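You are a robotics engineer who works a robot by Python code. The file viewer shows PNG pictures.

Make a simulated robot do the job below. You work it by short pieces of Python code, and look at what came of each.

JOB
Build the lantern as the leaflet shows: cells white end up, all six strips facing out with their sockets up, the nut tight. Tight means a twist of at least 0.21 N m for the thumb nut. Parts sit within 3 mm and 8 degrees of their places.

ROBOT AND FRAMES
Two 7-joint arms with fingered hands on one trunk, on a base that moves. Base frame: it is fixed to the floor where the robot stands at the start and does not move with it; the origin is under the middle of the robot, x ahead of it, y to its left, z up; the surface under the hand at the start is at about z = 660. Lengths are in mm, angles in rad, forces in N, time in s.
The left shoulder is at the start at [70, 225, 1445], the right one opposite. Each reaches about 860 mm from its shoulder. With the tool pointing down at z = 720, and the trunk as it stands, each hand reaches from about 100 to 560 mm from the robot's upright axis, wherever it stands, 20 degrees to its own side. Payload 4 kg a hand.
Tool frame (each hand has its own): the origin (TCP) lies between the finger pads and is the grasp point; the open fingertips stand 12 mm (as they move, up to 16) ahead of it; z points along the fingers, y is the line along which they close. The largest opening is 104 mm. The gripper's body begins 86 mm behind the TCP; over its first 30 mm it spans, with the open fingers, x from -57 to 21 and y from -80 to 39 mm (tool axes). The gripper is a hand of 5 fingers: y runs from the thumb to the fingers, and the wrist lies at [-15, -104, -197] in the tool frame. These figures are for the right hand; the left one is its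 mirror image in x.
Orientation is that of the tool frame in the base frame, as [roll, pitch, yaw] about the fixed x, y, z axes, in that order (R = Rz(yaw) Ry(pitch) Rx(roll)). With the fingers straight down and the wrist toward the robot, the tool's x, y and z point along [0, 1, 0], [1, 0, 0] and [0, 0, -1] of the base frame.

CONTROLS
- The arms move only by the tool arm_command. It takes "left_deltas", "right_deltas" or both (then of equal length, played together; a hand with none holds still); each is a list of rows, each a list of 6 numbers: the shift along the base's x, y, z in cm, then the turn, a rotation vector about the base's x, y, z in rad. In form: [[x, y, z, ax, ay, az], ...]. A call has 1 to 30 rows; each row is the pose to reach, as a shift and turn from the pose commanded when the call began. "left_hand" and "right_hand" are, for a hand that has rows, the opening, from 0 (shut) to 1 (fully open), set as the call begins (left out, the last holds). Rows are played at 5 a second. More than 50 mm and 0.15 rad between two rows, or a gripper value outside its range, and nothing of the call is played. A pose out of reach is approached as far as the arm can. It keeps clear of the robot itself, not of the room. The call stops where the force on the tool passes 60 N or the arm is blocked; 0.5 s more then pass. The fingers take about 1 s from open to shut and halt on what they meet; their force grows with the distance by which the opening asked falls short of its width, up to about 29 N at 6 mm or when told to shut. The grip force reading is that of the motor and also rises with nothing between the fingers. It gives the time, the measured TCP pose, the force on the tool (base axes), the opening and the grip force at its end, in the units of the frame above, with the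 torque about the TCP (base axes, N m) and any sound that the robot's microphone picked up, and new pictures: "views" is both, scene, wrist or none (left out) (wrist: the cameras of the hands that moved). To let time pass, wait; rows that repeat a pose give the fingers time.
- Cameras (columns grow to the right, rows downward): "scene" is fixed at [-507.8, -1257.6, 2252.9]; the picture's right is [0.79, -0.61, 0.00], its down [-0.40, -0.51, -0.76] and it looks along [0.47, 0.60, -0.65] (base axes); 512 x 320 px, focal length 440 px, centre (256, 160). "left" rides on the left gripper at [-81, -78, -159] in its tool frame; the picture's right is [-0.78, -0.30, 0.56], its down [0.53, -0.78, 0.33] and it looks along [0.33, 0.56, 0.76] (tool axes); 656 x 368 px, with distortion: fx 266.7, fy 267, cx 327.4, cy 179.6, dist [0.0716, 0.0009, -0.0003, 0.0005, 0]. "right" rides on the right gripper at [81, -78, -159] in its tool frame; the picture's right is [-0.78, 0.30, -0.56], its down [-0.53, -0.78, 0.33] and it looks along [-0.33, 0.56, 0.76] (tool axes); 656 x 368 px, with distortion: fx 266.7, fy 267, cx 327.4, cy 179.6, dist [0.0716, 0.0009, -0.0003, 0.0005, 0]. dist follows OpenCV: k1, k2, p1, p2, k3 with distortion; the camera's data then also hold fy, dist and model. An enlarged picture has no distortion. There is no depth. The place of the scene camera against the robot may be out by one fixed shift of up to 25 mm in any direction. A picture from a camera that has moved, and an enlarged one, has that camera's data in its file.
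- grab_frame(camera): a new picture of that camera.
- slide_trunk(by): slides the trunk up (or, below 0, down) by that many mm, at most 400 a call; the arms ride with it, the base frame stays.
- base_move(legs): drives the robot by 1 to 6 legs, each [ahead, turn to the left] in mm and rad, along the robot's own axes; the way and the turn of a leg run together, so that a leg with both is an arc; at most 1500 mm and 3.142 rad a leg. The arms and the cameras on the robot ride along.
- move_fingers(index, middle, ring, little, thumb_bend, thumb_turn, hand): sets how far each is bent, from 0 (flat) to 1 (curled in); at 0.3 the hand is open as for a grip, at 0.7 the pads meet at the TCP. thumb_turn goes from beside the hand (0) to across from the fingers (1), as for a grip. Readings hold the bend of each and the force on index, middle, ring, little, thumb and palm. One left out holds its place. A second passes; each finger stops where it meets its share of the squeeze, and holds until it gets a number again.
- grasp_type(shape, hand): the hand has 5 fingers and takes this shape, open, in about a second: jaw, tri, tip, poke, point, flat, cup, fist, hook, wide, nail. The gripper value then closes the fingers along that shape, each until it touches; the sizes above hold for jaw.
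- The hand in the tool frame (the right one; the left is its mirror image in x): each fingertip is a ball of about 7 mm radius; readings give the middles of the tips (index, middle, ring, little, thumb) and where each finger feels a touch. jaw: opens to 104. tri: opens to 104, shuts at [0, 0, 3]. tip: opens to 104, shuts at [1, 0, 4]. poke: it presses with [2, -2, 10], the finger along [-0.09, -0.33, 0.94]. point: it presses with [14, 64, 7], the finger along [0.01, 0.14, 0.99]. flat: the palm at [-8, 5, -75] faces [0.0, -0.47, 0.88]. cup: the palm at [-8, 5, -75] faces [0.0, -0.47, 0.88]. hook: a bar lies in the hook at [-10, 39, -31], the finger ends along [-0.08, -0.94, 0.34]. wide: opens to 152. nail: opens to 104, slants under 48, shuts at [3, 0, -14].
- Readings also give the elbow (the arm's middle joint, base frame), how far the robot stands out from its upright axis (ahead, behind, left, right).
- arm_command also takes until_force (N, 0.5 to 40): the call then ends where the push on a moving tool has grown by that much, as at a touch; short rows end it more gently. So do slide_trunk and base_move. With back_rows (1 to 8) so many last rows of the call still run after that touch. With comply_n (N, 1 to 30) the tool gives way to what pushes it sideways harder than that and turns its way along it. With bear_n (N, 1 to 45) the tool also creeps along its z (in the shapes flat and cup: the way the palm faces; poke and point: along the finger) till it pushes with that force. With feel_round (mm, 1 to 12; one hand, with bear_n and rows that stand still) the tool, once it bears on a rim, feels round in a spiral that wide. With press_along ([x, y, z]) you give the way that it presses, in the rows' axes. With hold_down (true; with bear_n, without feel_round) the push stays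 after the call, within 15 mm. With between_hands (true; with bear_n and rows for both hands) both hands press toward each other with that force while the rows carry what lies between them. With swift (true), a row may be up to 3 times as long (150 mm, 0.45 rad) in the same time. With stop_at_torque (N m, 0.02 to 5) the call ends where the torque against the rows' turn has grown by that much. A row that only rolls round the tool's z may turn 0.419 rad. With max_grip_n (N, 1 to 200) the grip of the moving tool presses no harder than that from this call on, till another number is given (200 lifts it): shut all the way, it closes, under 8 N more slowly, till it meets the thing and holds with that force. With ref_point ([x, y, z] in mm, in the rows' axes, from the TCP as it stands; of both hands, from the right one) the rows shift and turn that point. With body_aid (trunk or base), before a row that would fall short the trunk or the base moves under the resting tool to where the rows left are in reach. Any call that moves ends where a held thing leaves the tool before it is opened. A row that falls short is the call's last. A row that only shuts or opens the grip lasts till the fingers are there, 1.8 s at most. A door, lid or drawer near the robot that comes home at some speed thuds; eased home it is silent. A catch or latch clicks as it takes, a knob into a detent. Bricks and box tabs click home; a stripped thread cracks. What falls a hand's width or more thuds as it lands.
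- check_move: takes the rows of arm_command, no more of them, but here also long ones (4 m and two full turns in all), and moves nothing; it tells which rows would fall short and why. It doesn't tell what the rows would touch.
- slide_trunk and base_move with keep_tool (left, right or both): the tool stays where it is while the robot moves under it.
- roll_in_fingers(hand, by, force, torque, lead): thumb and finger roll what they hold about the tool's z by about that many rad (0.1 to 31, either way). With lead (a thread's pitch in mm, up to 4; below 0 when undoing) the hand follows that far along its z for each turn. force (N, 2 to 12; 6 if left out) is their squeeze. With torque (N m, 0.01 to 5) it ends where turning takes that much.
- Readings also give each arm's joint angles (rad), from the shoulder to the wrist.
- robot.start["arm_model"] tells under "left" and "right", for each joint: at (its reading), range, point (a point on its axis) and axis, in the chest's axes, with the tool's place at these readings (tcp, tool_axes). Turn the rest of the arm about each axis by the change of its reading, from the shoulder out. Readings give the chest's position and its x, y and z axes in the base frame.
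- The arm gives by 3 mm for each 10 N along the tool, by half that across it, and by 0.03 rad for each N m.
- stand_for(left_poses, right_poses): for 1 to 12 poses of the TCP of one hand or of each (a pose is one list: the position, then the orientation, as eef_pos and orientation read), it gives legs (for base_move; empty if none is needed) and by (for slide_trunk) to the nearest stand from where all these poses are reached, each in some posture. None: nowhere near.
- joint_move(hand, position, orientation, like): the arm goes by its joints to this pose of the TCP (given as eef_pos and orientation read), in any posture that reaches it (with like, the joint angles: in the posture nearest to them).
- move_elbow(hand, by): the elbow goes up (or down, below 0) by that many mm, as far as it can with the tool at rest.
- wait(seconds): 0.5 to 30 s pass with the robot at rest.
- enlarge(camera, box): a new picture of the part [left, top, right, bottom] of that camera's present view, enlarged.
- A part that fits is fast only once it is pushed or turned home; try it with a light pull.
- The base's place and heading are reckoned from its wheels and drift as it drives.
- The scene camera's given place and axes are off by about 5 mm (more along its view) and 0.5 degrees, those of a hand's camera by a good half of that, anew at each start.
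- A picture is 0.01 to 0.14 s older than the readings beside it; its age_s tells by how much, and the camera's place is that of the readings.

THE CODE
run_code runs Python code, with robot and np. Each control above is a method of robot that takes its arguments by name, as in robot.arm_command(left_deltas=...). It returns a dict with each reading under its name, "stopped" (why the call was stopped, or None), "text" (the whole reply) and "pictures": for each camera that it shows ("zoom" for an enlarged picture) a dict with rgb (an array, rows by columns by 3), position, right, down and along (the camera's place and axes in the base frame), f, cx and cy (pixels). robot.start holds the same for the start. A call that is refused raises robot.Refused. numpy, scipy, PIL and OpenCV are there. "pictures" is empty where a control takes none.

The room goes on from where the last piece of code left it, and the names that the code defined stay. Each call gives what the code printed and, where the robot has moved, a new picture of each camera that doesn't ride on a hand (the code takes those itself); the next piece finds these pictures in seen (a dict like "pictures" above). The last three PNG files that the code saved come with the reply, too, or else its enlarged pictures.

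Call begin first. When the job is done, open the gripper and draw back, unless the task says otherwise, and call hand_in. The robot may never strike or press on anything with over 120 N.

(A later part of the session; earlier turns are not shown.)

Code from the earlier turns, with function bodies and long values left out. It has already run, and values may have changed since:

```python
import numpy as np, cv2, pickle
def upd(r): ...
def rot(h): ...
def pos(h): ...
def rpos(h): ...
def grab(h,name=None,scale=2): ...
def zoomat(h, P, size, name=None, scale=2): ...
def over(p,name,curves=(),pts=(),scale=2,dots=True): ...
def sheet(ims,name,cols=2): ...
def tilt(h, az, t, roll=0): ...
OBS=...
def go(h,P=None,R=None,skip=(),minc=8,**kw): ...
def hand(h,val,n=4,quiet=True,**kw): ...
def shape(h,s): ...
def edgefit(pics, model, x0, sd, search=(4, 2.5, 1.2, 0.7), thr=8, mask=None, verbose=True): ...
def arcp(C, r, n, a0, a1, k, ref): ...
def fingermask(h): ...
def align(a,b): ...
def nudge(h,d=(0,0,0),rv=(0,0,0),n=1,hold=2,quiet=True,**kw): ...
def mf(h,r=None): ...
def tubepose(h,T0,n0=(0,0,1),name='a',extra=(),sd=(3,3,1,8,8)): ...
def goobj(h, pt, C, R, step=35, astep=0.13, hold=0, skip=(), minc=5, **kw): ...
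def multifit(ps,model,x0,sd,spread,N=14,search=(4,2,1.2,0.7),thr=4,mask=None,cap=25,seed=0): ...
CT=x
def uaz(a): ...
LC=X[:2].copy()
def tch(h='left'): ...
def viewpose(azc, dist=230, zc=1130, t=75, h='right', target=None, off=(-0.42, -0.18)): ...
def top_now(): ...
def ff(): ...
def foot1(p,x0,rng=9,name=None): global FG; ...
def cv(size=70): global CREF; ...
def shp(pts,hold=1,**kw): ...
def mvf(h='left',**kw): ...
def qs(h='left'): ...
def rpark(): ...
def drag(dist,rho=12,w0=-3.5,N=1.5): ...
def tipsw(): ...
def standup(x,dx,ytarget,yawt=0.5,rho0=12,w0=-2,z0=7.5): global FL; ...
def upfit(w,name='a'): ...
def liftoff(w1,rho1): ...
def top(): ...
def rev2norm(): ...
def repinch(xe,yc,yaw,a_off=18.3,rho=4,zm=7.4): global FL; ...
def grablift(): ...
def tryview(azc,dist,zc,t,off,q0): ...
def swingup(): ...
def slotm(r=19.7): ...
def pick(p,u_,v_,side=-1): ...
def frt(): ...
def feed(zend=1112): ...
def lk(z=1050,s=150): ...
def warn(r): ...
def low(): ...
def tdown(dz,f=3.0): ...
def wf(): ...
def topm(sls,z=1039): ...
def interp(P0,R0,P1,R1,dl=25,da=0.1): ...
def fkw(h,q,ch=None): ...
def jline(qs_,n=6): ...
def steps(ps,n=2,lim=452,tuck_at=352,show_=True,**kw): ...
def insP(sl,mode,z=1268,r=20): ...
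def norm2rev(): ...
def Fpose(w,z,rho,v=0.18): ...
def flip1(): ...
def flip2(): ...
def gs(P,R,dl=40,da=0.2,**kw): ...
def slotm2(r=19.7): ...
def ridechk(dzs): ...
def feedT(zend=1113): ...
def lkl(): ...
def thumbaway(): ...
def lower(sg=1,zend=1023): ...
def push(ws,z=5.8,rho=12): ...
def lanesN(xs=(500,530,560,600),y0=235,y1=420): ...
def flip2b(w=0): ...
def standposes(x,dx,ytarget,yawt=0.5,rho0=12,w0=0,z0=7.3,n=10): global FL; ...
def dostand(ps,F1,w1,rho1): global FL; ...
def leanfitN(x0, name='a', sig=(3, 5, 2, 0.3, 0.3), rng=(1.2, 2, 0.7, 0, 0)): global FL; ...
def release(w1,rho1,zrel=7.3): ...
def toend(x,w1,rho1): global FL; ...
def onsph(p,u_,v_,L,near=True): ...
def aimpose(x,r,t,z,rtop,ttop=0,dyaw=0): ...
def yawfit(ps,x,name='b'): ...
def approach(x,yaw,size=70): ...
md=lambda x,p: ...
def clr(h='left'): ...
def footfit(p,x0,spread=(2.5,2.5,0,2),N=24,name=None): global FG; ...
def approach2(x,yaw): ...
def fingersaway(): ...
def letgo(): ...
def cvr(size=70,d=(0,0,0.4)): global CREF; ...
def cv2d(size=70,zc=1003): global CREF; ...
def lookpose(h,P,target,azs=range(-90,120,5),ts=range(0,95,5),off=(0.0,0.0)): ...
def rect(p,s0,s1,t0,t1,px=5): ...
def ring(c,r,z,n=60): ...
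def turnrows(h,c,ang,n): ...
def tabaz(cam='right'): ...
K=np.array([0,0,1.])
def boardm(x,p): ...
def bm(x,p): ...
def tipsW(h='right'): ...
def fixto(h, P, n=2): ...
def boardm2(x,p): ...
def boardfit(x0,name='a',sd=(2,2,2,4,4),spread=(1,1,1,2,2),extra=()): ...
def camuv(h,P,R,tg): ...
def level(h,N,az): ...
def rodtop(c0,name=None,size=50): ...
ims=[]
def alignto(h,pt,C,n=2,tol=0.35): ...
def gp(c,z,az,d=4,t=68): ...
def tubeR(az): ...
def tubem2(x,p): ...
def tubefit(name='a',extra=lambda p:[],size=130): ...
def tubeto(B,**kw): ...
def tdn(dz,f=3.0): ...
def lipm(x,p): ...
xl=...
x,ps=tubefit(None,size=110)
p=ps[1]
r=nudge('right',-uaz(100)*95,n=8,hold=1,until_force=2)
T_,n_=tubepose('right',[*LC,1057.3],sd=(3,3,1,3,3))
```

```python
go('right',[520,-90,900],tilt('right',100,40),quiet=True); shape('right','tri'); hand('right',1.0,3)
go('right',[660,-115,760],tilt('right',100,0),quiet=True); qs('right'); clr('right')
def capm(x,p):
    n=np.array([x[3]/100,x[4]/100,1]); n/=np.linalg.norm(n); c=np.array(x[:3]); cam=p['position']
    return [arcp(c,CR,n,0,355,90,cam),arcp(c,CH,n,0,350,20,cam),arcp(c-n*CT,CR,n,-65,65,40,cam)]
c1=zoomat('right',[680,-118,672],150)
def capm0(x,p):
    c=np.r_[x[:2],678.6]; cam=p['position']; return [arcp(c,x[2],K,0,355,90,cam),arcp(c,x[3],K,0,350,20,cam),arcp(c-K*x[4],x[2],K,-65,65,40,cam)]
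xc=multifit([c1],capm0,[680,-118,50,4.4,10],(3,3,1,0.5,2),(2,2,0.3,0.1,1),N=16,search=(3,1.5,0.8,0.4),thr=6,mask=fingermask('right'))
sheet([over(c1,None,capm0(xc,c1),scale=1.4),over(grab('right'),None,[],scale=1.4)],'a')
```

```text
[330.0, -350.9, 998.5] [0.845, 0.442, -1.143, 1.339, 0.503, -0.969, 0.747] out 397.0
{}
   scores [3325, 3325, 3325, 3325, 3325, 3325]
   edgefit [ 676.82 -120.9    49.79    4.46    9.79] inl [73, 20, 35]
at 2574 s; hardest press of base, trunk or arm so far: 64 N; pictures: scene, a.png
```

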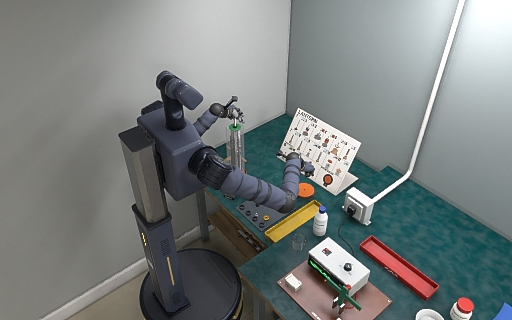

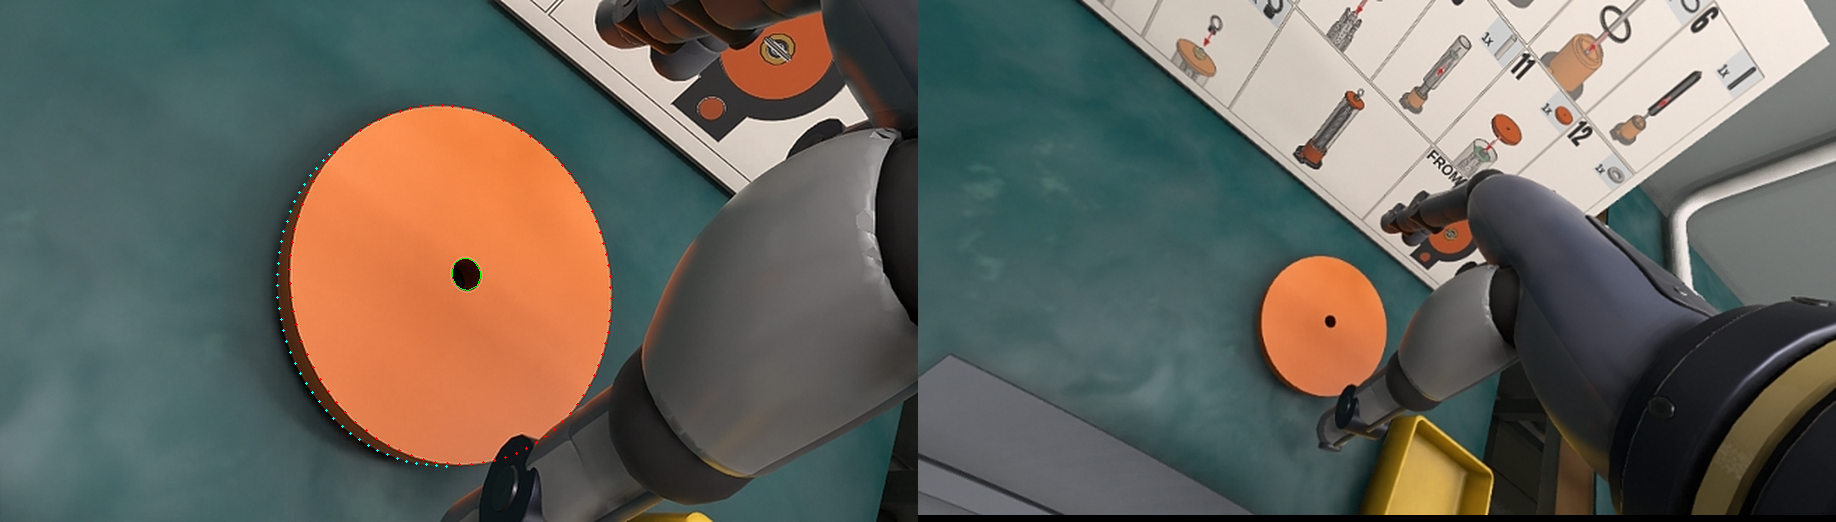

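```python
CR,CH,CT=49.9,4.46,9.8; R=tilt('right',100,0)
go('right',np.r_[xc[:2],705],R,quiet=True); mvf('right',index=0.25,middle=0.25,thumb_bend=0.25); tch('right')
def capfit(x0,name='a',sd=(2,2,0.5,0.3,0.3),spread=(1,1,0.2,0,0),extra=lambda p:[]):
    p=zoomat('right',np.array(x0[:3])-[0,0,3],135)
    x=multifit([p],capm,x0,sd,spread,N=10,search=(2,1,0.5),thr=6,mask=fingermask('right'))
    if name: ims.append(over(p,None,capm(x,p)+extra(p),scale=1.4))
    return x
ims=[]; x=capfit([*xc[:2],678.3,0,0]); T=tipsW(); print(np.linalg.norm(T[[0,1,4],:2]-x[:2],axis=1),T[[0,1,4],2])
sheet(ims,'a')
```

```text
tips [[6.0, 59.5, 1.5], [-11.0, 63.9, 1.9]] [-1.1, -64.1, -0.6] touch None ff [0.0, 0.0, 0.1, 0.0, 0.1, 0.0]
   scores [2975, 2975, 2975, 2975, 2975, 2975]
   edgefit [ 677.49 -119.72  677.25   -0.19   -0.27] inl [61, 20, 35]
[59.76 65.15 64.06] [705.34 704.83 707.6 ]
at 2576 s; hardest press of base, trunk or arm so far: 64 N; pictures: scene, a.png
```

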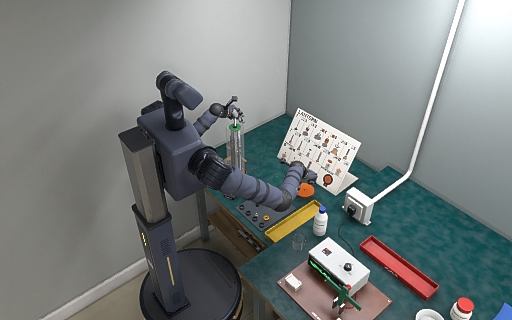

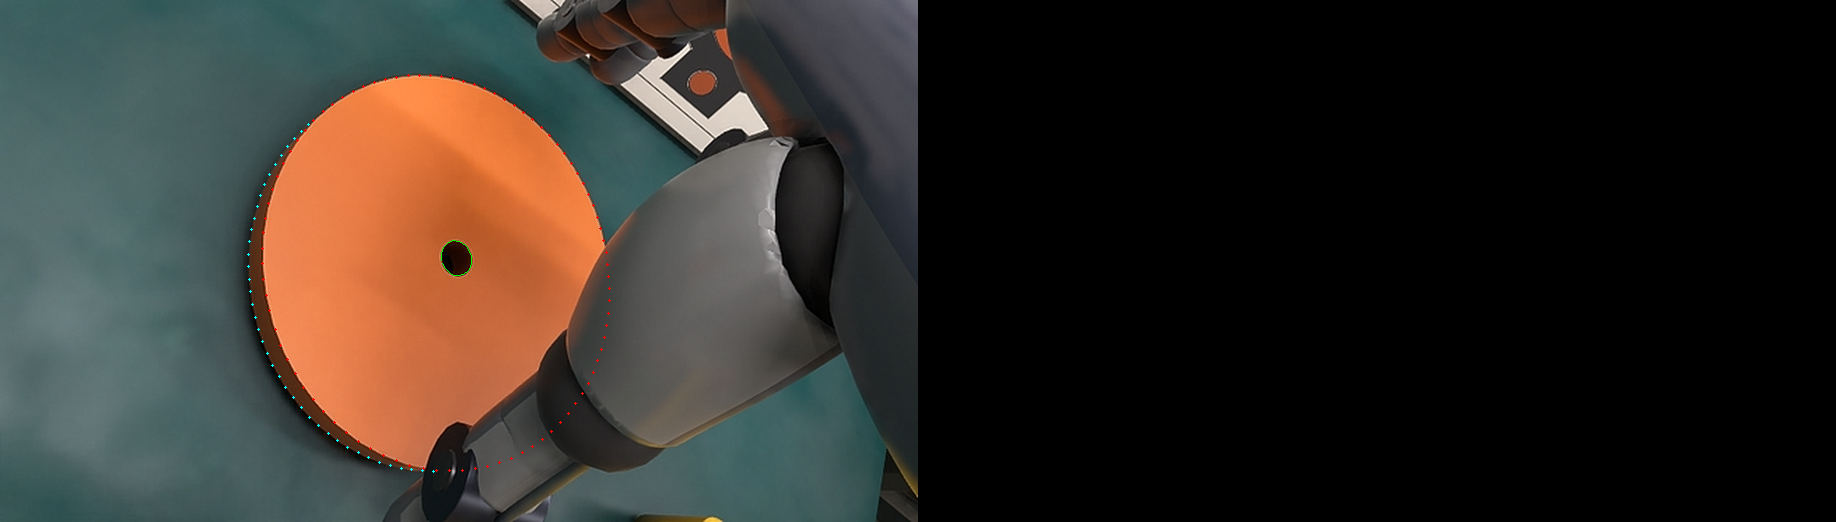

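```python
yv=rot('right')[:,1]; P=np.r_[x[:2],685]+yv*2.0+rot('right')[:,0]*1.0; d=P-rpos('right'); nudge('right',d,n=3,hold=1,until_force=2)
r=nudge('right',[0,0,675.2-rpos('right')[2]],n=5,hold=2,until_force=2); print(r['stopped'],rpos('right')); tch('right')
ims=[]; x=capfit([*x[:2],677.5,0,0]); T=tipsW(); print(np.linalg.norm(T[[0,1,4],:2]-x[:2],axis=1),T[[0,1,4],2],rot('right').T@(x[:3]-rpos('right')))
if not r['stopped']:
    nudge('right',-yv*1.5,hold=1); hand('right',0.0,8,max_grip_n=6); tch('right'); print(mf('right')); hand('right',0.0,5,max_grip_n=10); tch('right'); print(mf('right'),tipsW()[[0,1,4],2])
    x=capfit(x)
sheet(ims,'a')
```

```text
None [ 677.8 -118.2  674.9]
   tips [[5.6, 60.8, 1.7], [-11.0, 63.9, 1.9]] [0.1, -63.9, 0.1] touch None ff [0.1, 0.0, 0.0, 0.0, 0.1, 0.0]
   scores [2614, 2614, 2614, 1834, 1826, 1819]
   edgefit [ 679.14 -120.48  677.92   -0.07   -0.34] inl [52, 20, 29]
[60.41 63.54 64.88] [673.14 672.83 674.9 ] [-2.46  0.92 -3.04]
   tips [[7.6, 54.8, 4.3], [-8.9, 56.7, 3.8]] [0.2, -54.2, 3.6] touch [[8.1, 48.4, -2.5], [-8.1, 51.8, 4.2], None, None, [1.3, -47.4, -3.6]] ff [2.6, 3.0, 0.1, 0.1, 5.7, 0.0]
[-0.14 -0.4   0.21]
   tips [[8.4, 54.6, 3.9], [-9.6, 55.1, 3.9]] [0.2, -54.2, 3.6] touch [[8.2, 48.0, -4.0], [-8.0, 50.4, 4.0], None, None, [0.9, -47.3, -2.7]] ff [5.5, 5.5, 0.0, 0.0, 10.5, 0.0]
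[ 0.03 -0.29  0.78] [670.15 670.04 670.8 ]
   scores [2400, 2400, 2400, 2400, 2400, 2400]
   edgefit [ 677.5  -119.81  677.66    0.17   -0.32] inl [46, 20, 28]
at 2583 s; hardest press of base, trunk or arm so far: 64 N; pictures: scene, a.png
```

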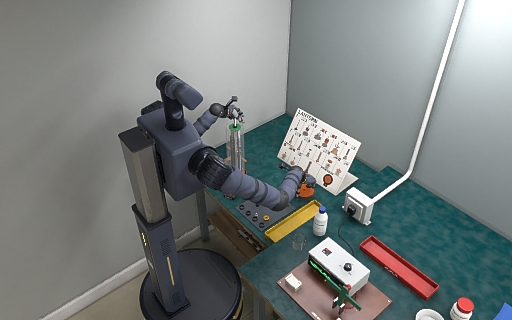

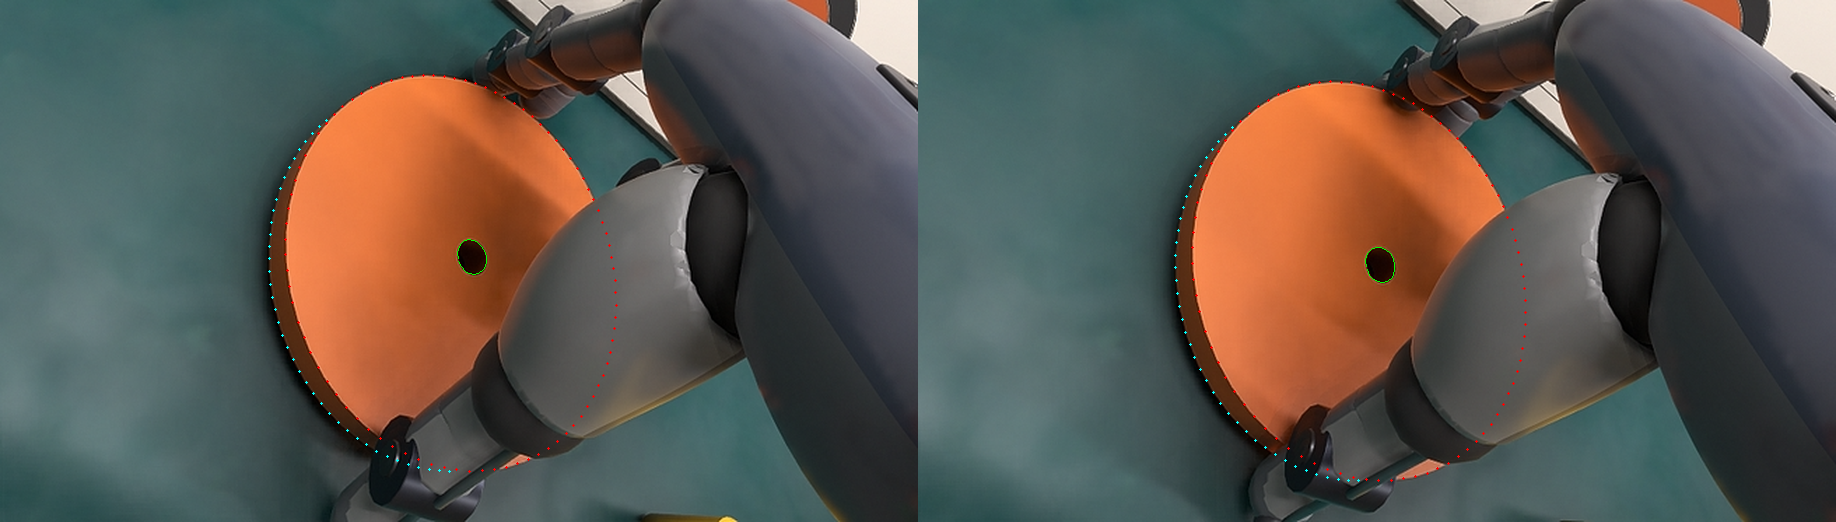

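```python
ims=[]; r=nudge('right',[0,0,12],n=6,hold=3); tch('right'); print(mf('right'))
def capin(x):
    p=grab('right'); n=np.array([x[3]/100,x[4]/100,1]); n/=np.linalg.norm(n)
    Rc=np.array([p['right'],p['down'],p['along']]); print('   in cam',(Rc@(x[:3]-np.array(p['position']))).round(2),(Rc@n).round(3))
x=capfit([*x[:2],689.7,0,0],sd=(2,2,2,3,3),spread=(1,1,1,1,1)); capin(x); r=upd(robot.wait(seconds=15)); tch('right'); x=capfit(x,sd=(2,2,2,3,3),spread=(1,1,1,1,1)); capin(x); sheet(ims,'a')
```

```text
tips [[8.4, 54.6, 3.9], [-9.6, 55.1, 3.9]] [0.2, -54.2, 3.6] touch [[8.0, 47.8, -2.7], [-8.1, 49.9, 3.6], None, None, [0.4, -49.6, -1.9]] ff [5.3, 5.5, 0.0, 0.1, 10.3, 0.0]
[-0.15 -0.22 -1.09]
   scores [2400, 2400, 2400, 2400, 2400, 2400]
   edgefit [ 677.23 -119.63  689.4    -0.16   -0.14] inl [46, 20, 28]
   in cam [  3.76  29.61 196.14] [ 0.55 -0.33 -0.77]
   tips [[8.4, 54.6, 3.9], [-9.1, 54.2, 4.0]] [-0.3, -55.7, 2.4] touch [[8.6, 46.6, -1.3], [-7.9, 48.4, 4.7], None, None, [1.1, -48.9, -1.1]] ff [5.4, 4.8, 0.0, 0.1, 9.7, 0.0]
   scores [2405, 2405, 2405, 2405, 2405, 2405]
   edgefit [ 676.45 -119.61  688.91    0.26    3.22] inl [46, 20, 27]
   in cam [  3.14  30.29 196.03] [ 0.53 -0.36 -0.77]
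at 2600 s; hardest press of base, trunk or arm so far: 64 N; pictures: scene, a.png
```

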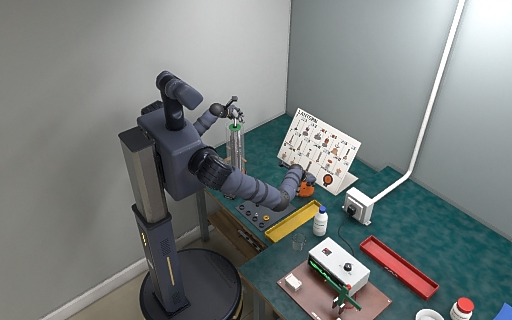

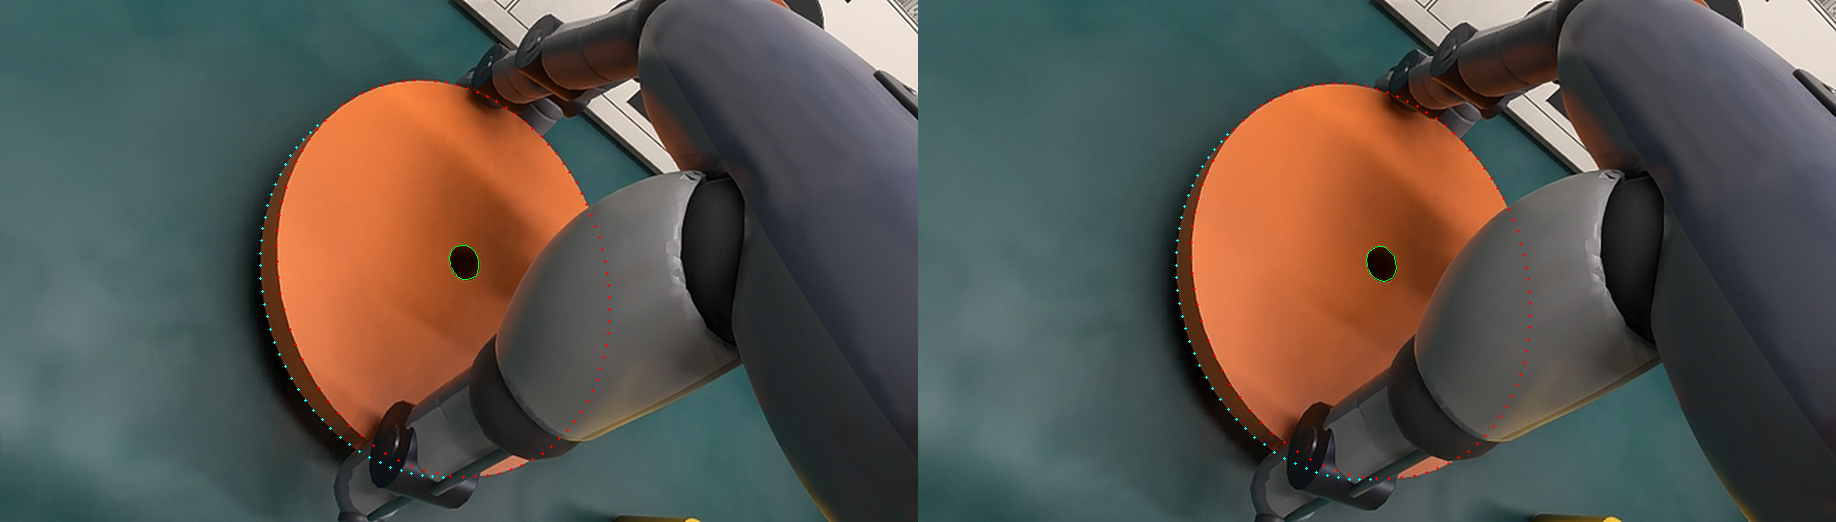

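```python
ims=[]
for k in range(3):
    r=upd(robot.wait(seconds=10)); tch('right'); x=capfit(x,sd=(2,2,2,3,3),spread=(1,1,1,1,1)); capin(x)
sheet(ims[-2:],'a')
```

```text
tips [[7.6, 52.4, 4.8], [-8.1, 53.3, 4.9]] [-0.7, -56.4, 2.5] touch [[7.6, 46.7, 0.0], [-9.5, 47.6, 4.8], None, None, [1.6, -50.1, -3.1]] ff [6.8, 4.5, 0.1, 0.0, 11.0, 0.1]
   scores [2354, 2354, 2353, 2353, 2353, 2353]
   edgefit [ 675.58 -119.98  689.06    1.34    7.89] inl [44, 20, 27]
   in cam [  3.11  31.07 195.49] [ 0.5  -0.39 -0.77]
   tips [[7.7, 54.0, 3.3], [-9.3, 54.3, 3.9]] [-0.1, -55.9, 2.4] touch [[8.3, 46.8, -0.3], [-8.4, 48.7, 3.9], None, None, [1.2, -50.3, -2.7]] ff [6.6, 5.0, 0.0, 0.0, 11.4, 0.0]
   scores [2383, 2381, 2381, 2381, 2380, 2380]
   edgefit [ 676.21 -119.8   689.1     0.38    9.87] inl [47, 20, 26]
   in cam [  3.28  30.52 195.79] [ 0.48 -0.4  -0.78]
   tips [[7.7, 54.0, 3.3], [-9.3, 54.3, 3.9]] [-0.1, -55.9, 2.4] touch [[7.6, 47.4, 0.4], [-7.5, 48.5, 4.3], None, None, [0.3, -50.8, -2.6]] ff [6.5, 5.1, 0.0, 0.0, 11.4, 0.0]
   scores [2354, 2353, 2353, 2353, 2353, 2353]
   edgefit [ 676.22 -119.41  688.98    0.6     8.69] inl [45, 20, 26]
   in cam [  2.94  30.29 195.8 ] [ 0.49 -0.4  -0.78]
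at 2630 s; hardest press of base, trunk or arm so far: 64 N; pictures: scene, a.png
```

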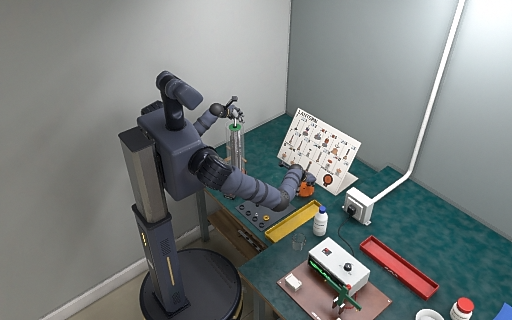

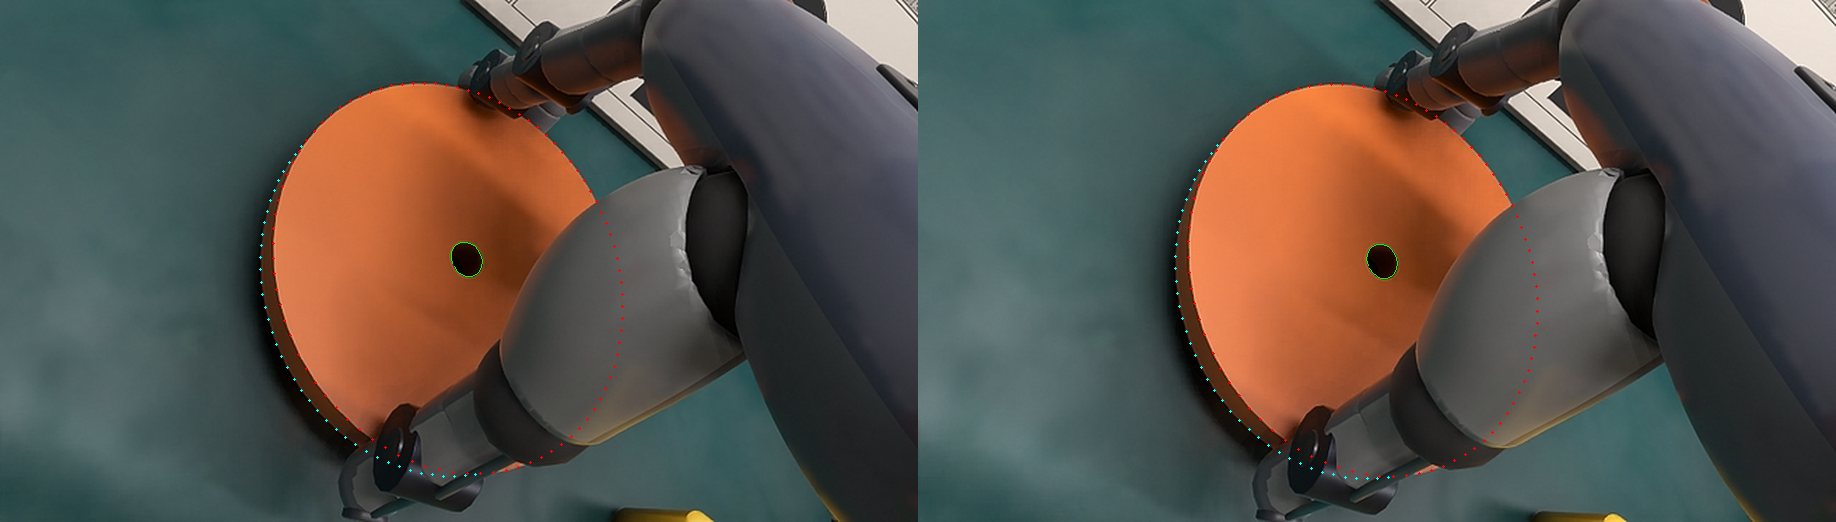

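```python
def caphold(x):
    global CP,CN
    n=np.array([x[3]/100,x[4]/100,1]); n/=np.linalg.norm(n); CN=rot('right').T@n; CP=rot('right').T@(x[:3]-pos('right'))
def capnow(name='a',extra=lambda p:[]):
    c=pos('right')+rot('right')@CP; n=rot('right')@CN
    x=capfit([*c,100*n[0]/n[2],100*n[1]/n[2]],name=name,sd=(2,2,1.5,3,3),spread=(1,1,0.7,1.5,1.5),extra=extra); caphold(x); return x
caphold(x); ims=[]
goobj('right',CP,[650,-110,740],level('right',CN,105),step=18); top(); tch('right')
x=capnow(); goobj('right',CP,[560,-20,1125],level('right',CN,135),step=20,astep=0.08)
off=-(uaz(150)*0.72+uaz(240)*0.69)*75
goobj('right',CP,np.r_[LC+off[:2],1128],level('right',CN,150),step=16,astep=0.08,hold=1); qs('right'); tch('right')
x=capnow(); RT=rodtop(LC); sheet(ims[-2:],'a')
```

```text
left pos [ 610.6  322.2 1150.9] rpy [179.9  40.2 152.1] F [-0.2, 0.8, 0.0] T [0.0, -0.01, 0.02] gap 32.3 ff [0.0, 0.0, 0.0, 0.1, 0.1, 0.1]
right pos [ 648.3 -108.3  985.3] rpy [179.1  -4.9 104.9] F [0.2, 0.6, -0.5] T [0.0, 0.03, -0.01] gap 95.1 ff [5.4, 5.5, 0.0, 0.0, 10.7, 0.0]
   chest [27.7, -1.7, 1441.1] [-937.0, 3.0]
   tips [[9.1, 54.3, 3.5], [-9.3, 54.3, 3.9]] [-0.2, -55.3, 2.3] touch [[8.2, 47.2, -1.4], [-8.3, 50.2, 4.6], None, None, [1.3, -48.3, -3.1]] ff [5.4, 5.5, 0.0, 0.0, 10.7, 0.0]
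   scores [2362, 2362, 2362, 2362, 2361, 2361]
   edgefit [ 649.74 -109.8   987.75    0.28   -0.22] inl [43, 19, 29]
     [380.6, -260.8, 1275.5] [1.026, 0.155, -1.297, 1.599, 0.915, -1.082, 0.319] out 396.0
   tips [[8.0, 55.5, 3.8], [-9.0, 55.3, 4.2]] [0.5, -54.7, 2.3] touch [[6.7, 48.1, -1.2], [-8.0, 50.4, 4.4], None, None, [1.7, -48.4, -2.0]] ff [4.2, 5.9, 0.1, 0.0, 9.9, 0.0]
   scores [2380, 2380, 2379, 2379, 2379, 2379]
   edgefit [ 503.03  142.58 1127.35    2.25   -2.39] inl [47, 20, 28]
   scores [1318, 1318, 1317, 1315, 1314, 1312]
   edgefit [430.43 125.06] inl [30, 12, 12]
at 2641 s; hardest press of base, trunk or arm so far: 64 N; pictures: scene, a.png
```

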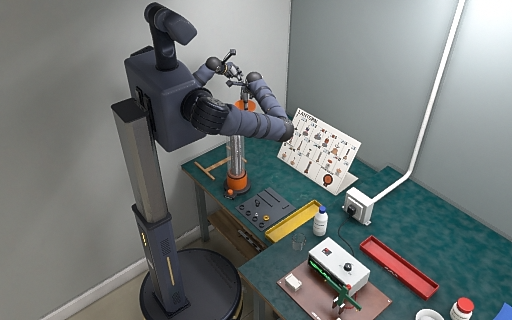

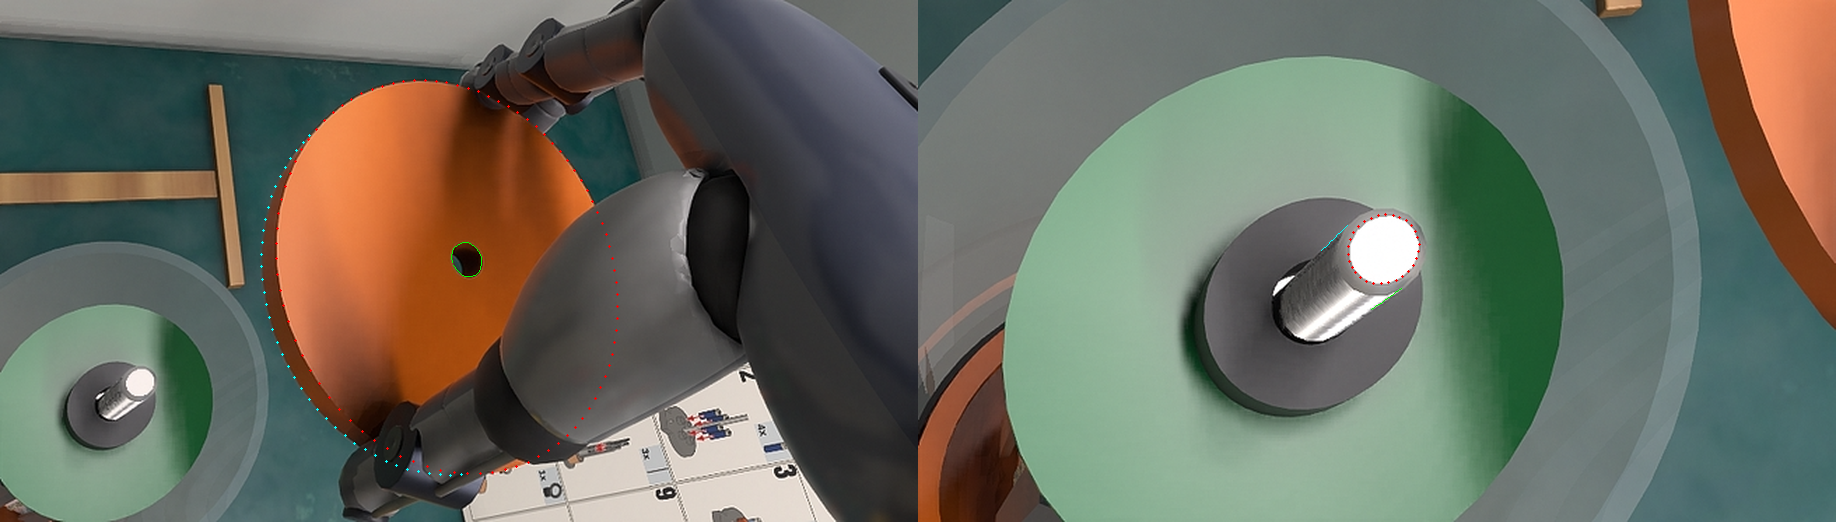

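```python
def rimfit(c0,a0=-100,a1=100,z=1057.3):
    p=zoomat('right',np.r_[c0,z],120)
    md=lambda x,p:[arcp(np.r_[x[:2],z],44,K,a0,a1,60,p['position']),arcp(np.r_[x[:2],z],40.6,K,a0,a1,60,p['position'])]
    x=multifit([p],md,c0,(2,2),(1,1),N=10,search=(1.2,0.7,0.4),thr=4); ims.append(over(p,None,md(x,p),scale=1.4)); return x
ims=[]; RM=rimfit(RT,-175,175); print('rim-rod',RM-RT)
goobj('right',CP,np.r_[RT,1120],level('right',CN,150),step=14,hold=2,skip=('rod',))
x=capnow(); RM2=rimfit(RM,-55,55); n=rot('right')@CN; hb=x[:3]-9.8*n; print('hole bottom',hb,'rod',RT+RM2-RM); sheet(ims,'a')
```

```text
scores [1100, 965, 961, 889, 887, 886]
   edgefit [428.98 126.44] inl [25, 17]
rim-rod [-1.45  1.39]
   scores [2393, 2365, 2365, 2365, 2365, 2364]
   edgefit [ 430.04  125.63 1120.78    6.36   -3.6 ] inl [46, 19, 29]
   scores [2224, 2224, 2224, 2223, 2223, 1404]
   edgefit [429.64 125.36] inl [52, 58]
hole bottom [ 429.42  125.98 1111.01] rod [431.09 123.97]
at 2642 s; hardest press of base, trunk or arm so far: 64 N; pictures: scene, a.png
```

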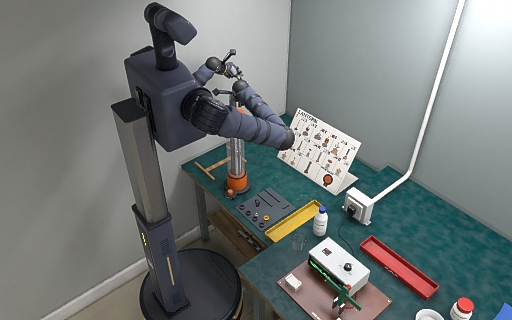

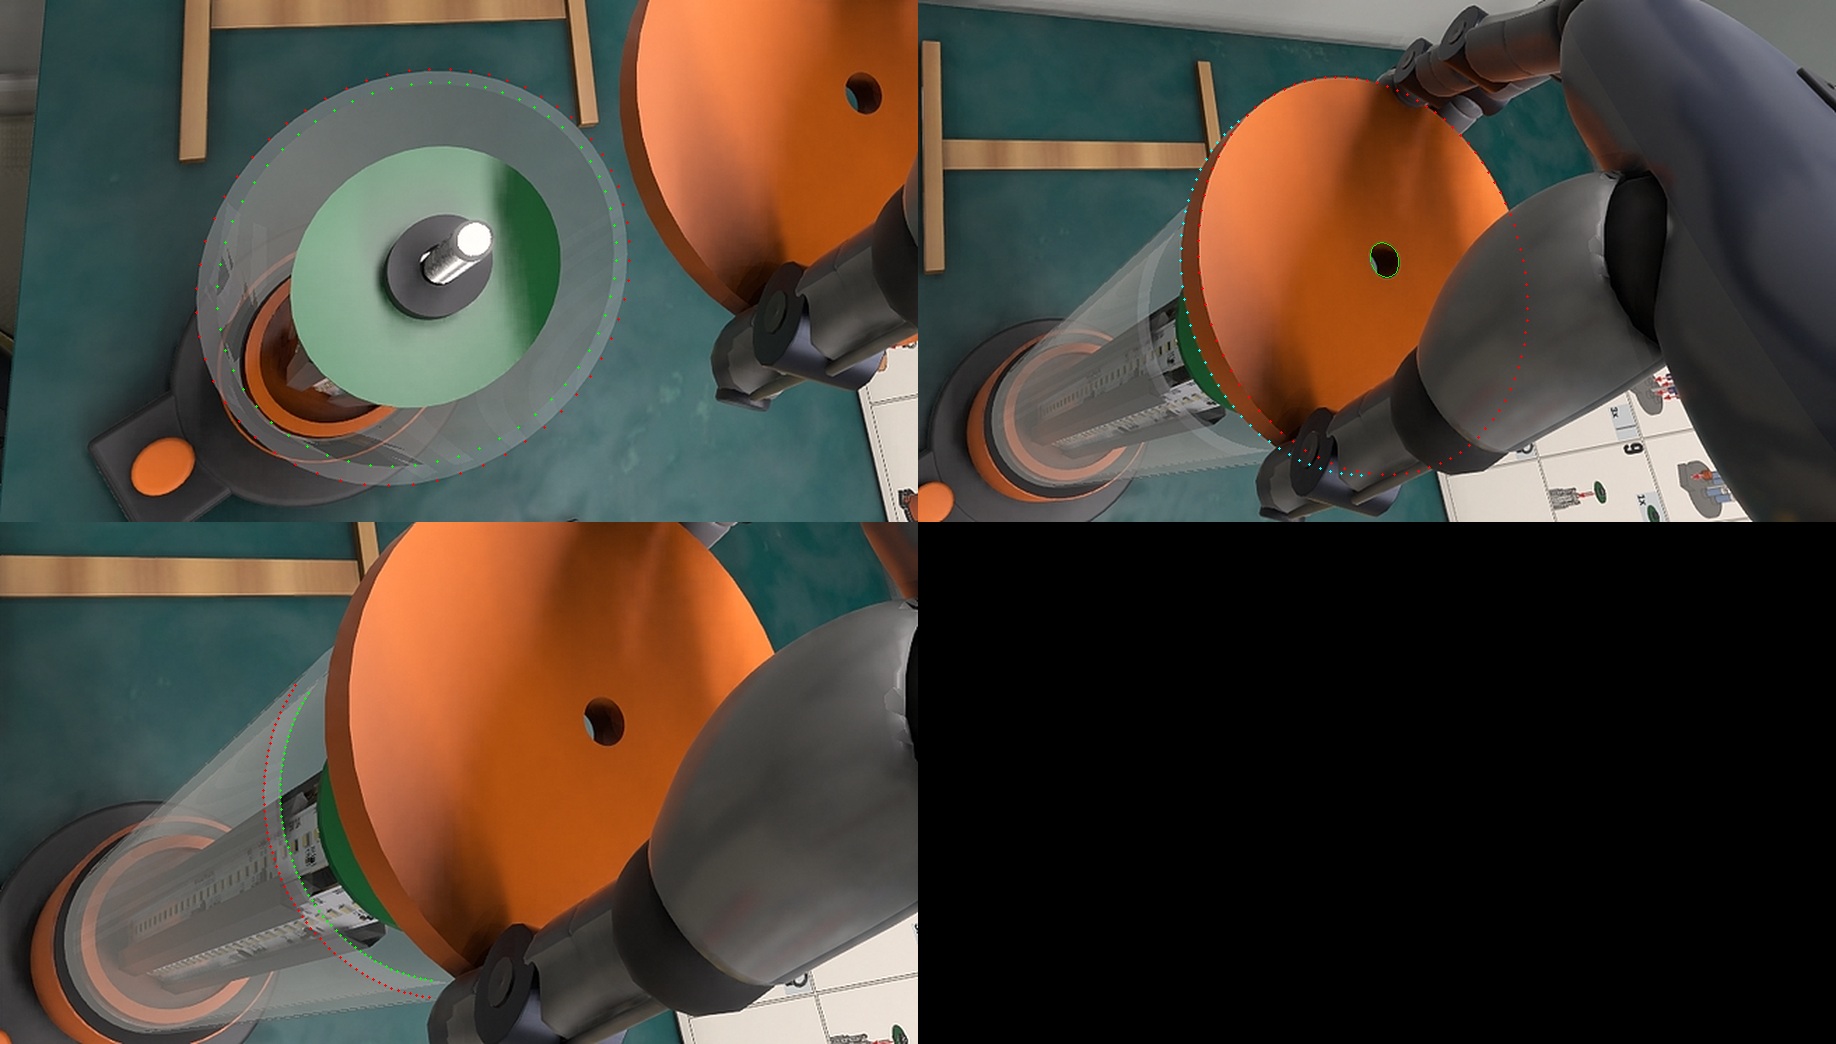

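```python
RT=np.array([430.3,125.1]); ims=[]
def capto(zb,c=None,**kw):
    R=align(rot('right')@CN,K)@rot('right'); return goobj('right',CP-9.8*CN,np.r_[RT if c is None else c,zb],R,skip=('rod','tube','core','strips','board'),**kw)
capto(1099,step=5,astep=0.03,hold=2); x=capnow(); RM2=rimfit(RM2,-55,55); n=rot('right')@CN; hb=x[:3]-9.8*n; print('hole bottom',hb,'tilt',x[3:],'rim',RM2); sheet(ims,'a')
```

```text
scores [2404, 2404, 2404, 2404, 2404, 2404]
   edgefit [ 429.91  125.04 1108.49    0.05   -0.39] inl [46, 20, 30]
   scores [2503, 2503, 1555, 1551, 1508, 1493]
   edgefit [428.47 126.12] inl [55, 57]
hole bottom [ 429.91  125.08 1098.7 ] tilt [ 0.05 -0.39] rim [428.47 126.12]
at 2643 s; hardest press of base, trunk or arm so far: 64 N; pictures: scene, a.png
```

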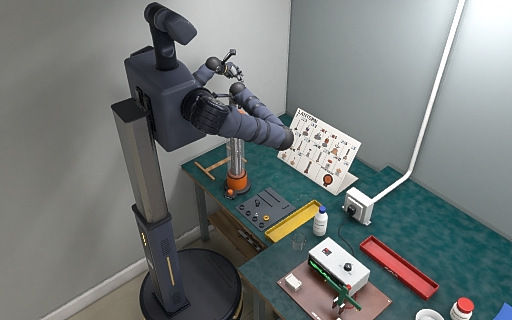

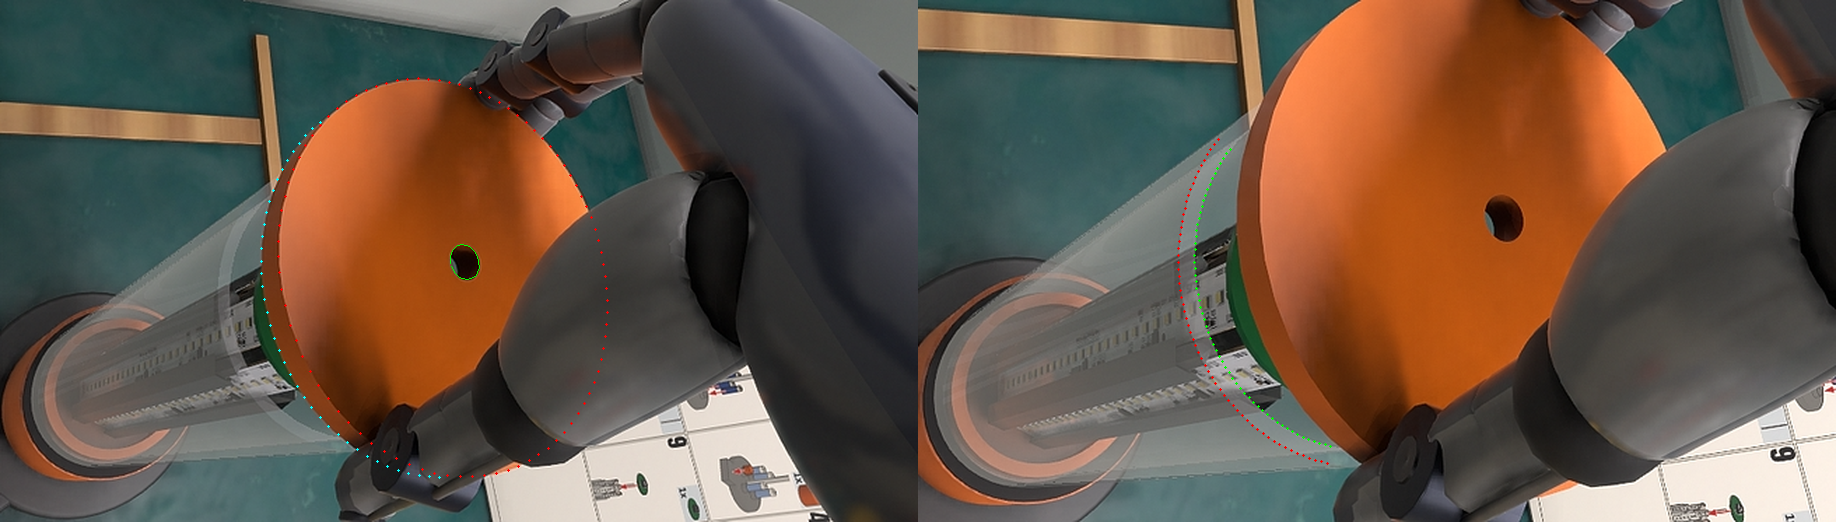

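```python
ims=[]; r=nudge('right',[-0.3,0.2,-16],n=14,hold=1,until_force=1.5); print(r['stopped'],mf('right'),pos('right')); tch('right'); x=capnow(); sheet(ims,'a')
```

```text
None [-1.1  0.3 -0.1] [ 428.54  125.14 1090.58]
   tips [[9.1, 54.0, 4.0], [-8.7, 55.0, 4.6]] [0.2, -55.1, 2.8] touch [[8.1, 47.8, -1.5], [-8.2, 50.1, 5.4], None, None, [1.1, -47.7, -3.4]] ff [3.9, 5.7, 0.0, 0.0, 9.6, 0.0]
   scores [2406, 2406, 2406, 2406, 2406, 2406]
   edgefit [ 429.61  124.9  1092.88   -3.4     3.32] inl [48, 18, 26]
at 2647 s; hardest press of base, trunk or arm so far: 64 N; pictures: scene, a.png
```

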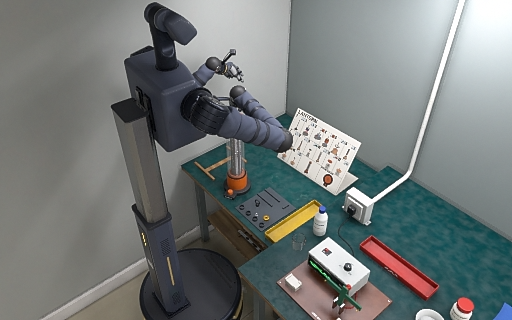

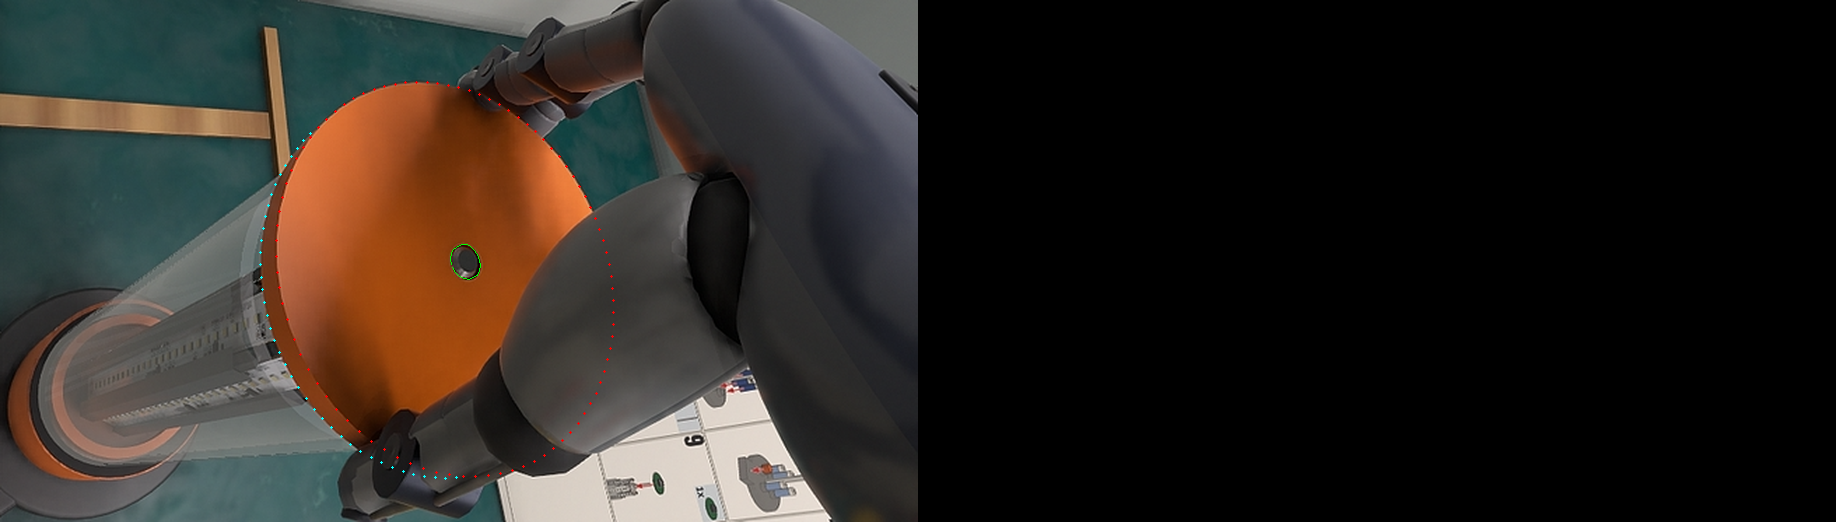

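```python
ims=[]; r=capto(1070,c=x[:2]-[0.3,0],step=3,astep=0.02,hold=2,until_force=2); print(r['stopped'],mf('right')); x=capnow()
r=capto(1055.5,c=x[:2],step=1.2,astep=0.02,hold=1,until_force=2); print(r['stopped'],mf('right'),pos('right')); tch('right'); x=capnow(); sheet(ims,'a')
```

```text
None [ 0.52 -0.09 -1.08]
   scores [2319, 2318, 2318, 2317, 2317, 2317]
   edgefit [ 429.37  124.64 1079.69   -3.19    1.82] inl [47, 16, 28]
STOPPED stopped in row 12 (right hand): the force on the tool changed by as much as was asked; the commanded pose now lies on the row's line, as far along as the tool got
stopped in row 12 (right hand): the force on the tool changed by as much as was asked; the commanded pose now lies on the row's line, as far along as the tool got [ 0.7 -0.1 -0.4] [ 428.18  125.27 1067.9 ]
   tips [[8.9, 54.0, 4.4], [-9.0, 55.0, 4.9]] [-0.1, -55.5, 3.1] touch [[7.9, 48.1, 0.3], [-8.4, 50.2, 4.8], None, None, [0.8, -49.3, -2.6]] ff [3.9, 5.5, 0.0, 0.0, 9.4, 0.1]
   scores [2316, 2314, 2313, 2313, 2313, 2312]
   edgefit [ 429.45  124.76 1069.49    0.34   -0.74] inl [47, 13, 27]
at 2651 s; hardest press of base, trunk or arm so far: 64 N; pictures: scene, a.png
```

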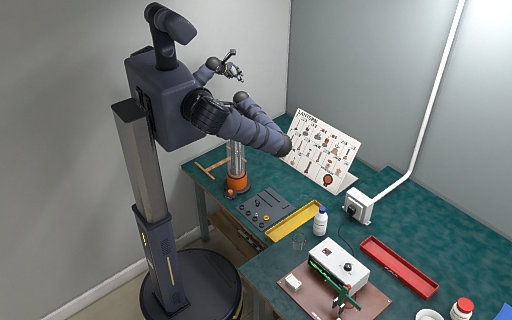

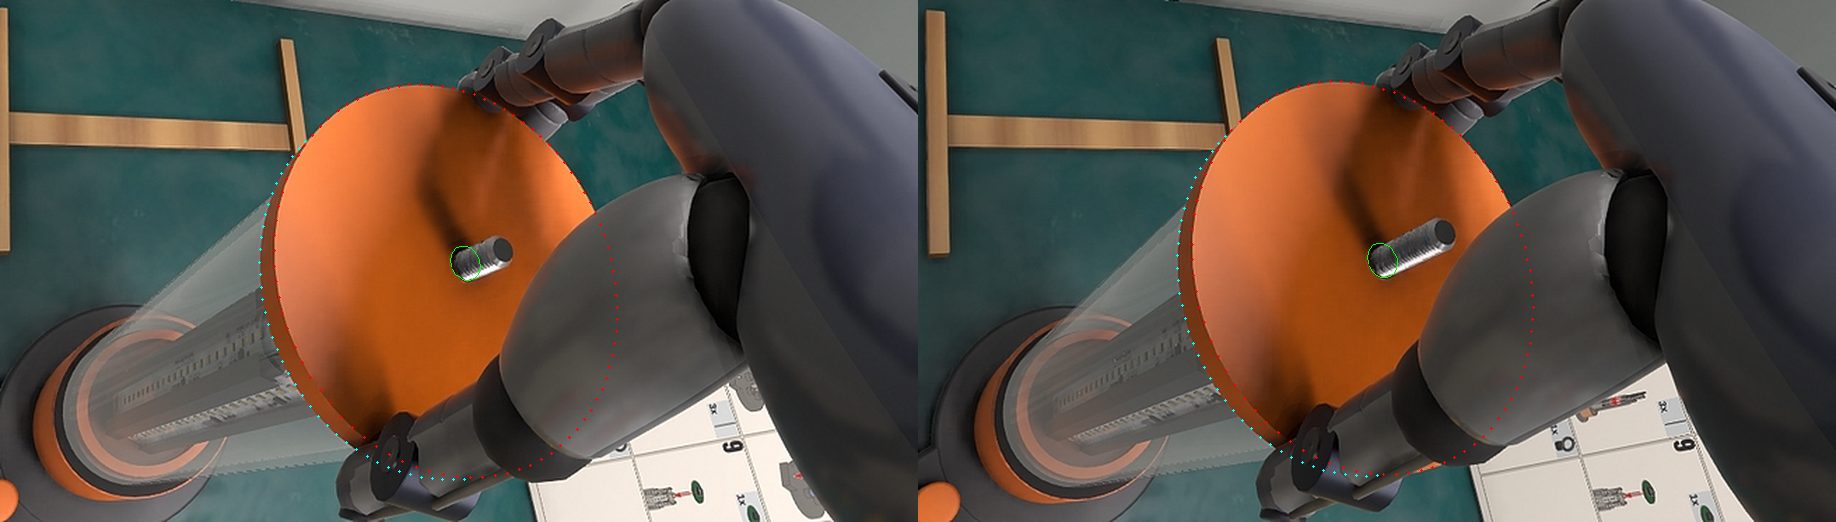

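```python
nudge('right',[0,0,-0.6],hold=2); print(mf('right')); hand('right',0.0,3,max_grip_n=3); hand('right',1.0,5); mvf('right',index=0.24,middle=0.24,thumb_bend=0.24); tch('right')
r=nudge('right',[0,0,12],n=4,hold=0,until_force=1.5); print(r['stopped']); nudge('right',[0,0,60],n=4,hold=0); hand('right',0.3,3)
OBS['cap']=(*LC,51,1050,1070)
go('right',[440,-10,1140],tilt('right',120,30),quiet=True); go('right',[440,-30,1020],tilt('right',100,70),quiet=True)
P,R,_=viewpose(250,300,1060,90,off=(-0.36,0.03),target=np.r_[LC,1060]); go('right',P,R,quiet=True)
p=zoomat('right',np.r_[LC,1062],85); p2=zoomat('right',np.r_[LC,770],110); sheet([over(p,None,[],scale=1.4),over(p,None,capm([*LC,1067.3,0,0],p)+[ring(LC,3.1,1094.5,12)],scale=1.4),over(p2,None,[],scale=1.4)],'a')
```

```text
[0.41 0.33 0.68]
   tips [[5.5, 59.8, 1.8], [-10.9, 67.4, 2.2]] [-0.2, -64.5, -0.5] touch None ff [0.1, 0.0, 0.0, 0.1, 0.1, 0.0]
None
at 2667 s; hardest press of base, trunk or arm so far: 64 N; pictures: scene, a.png
```

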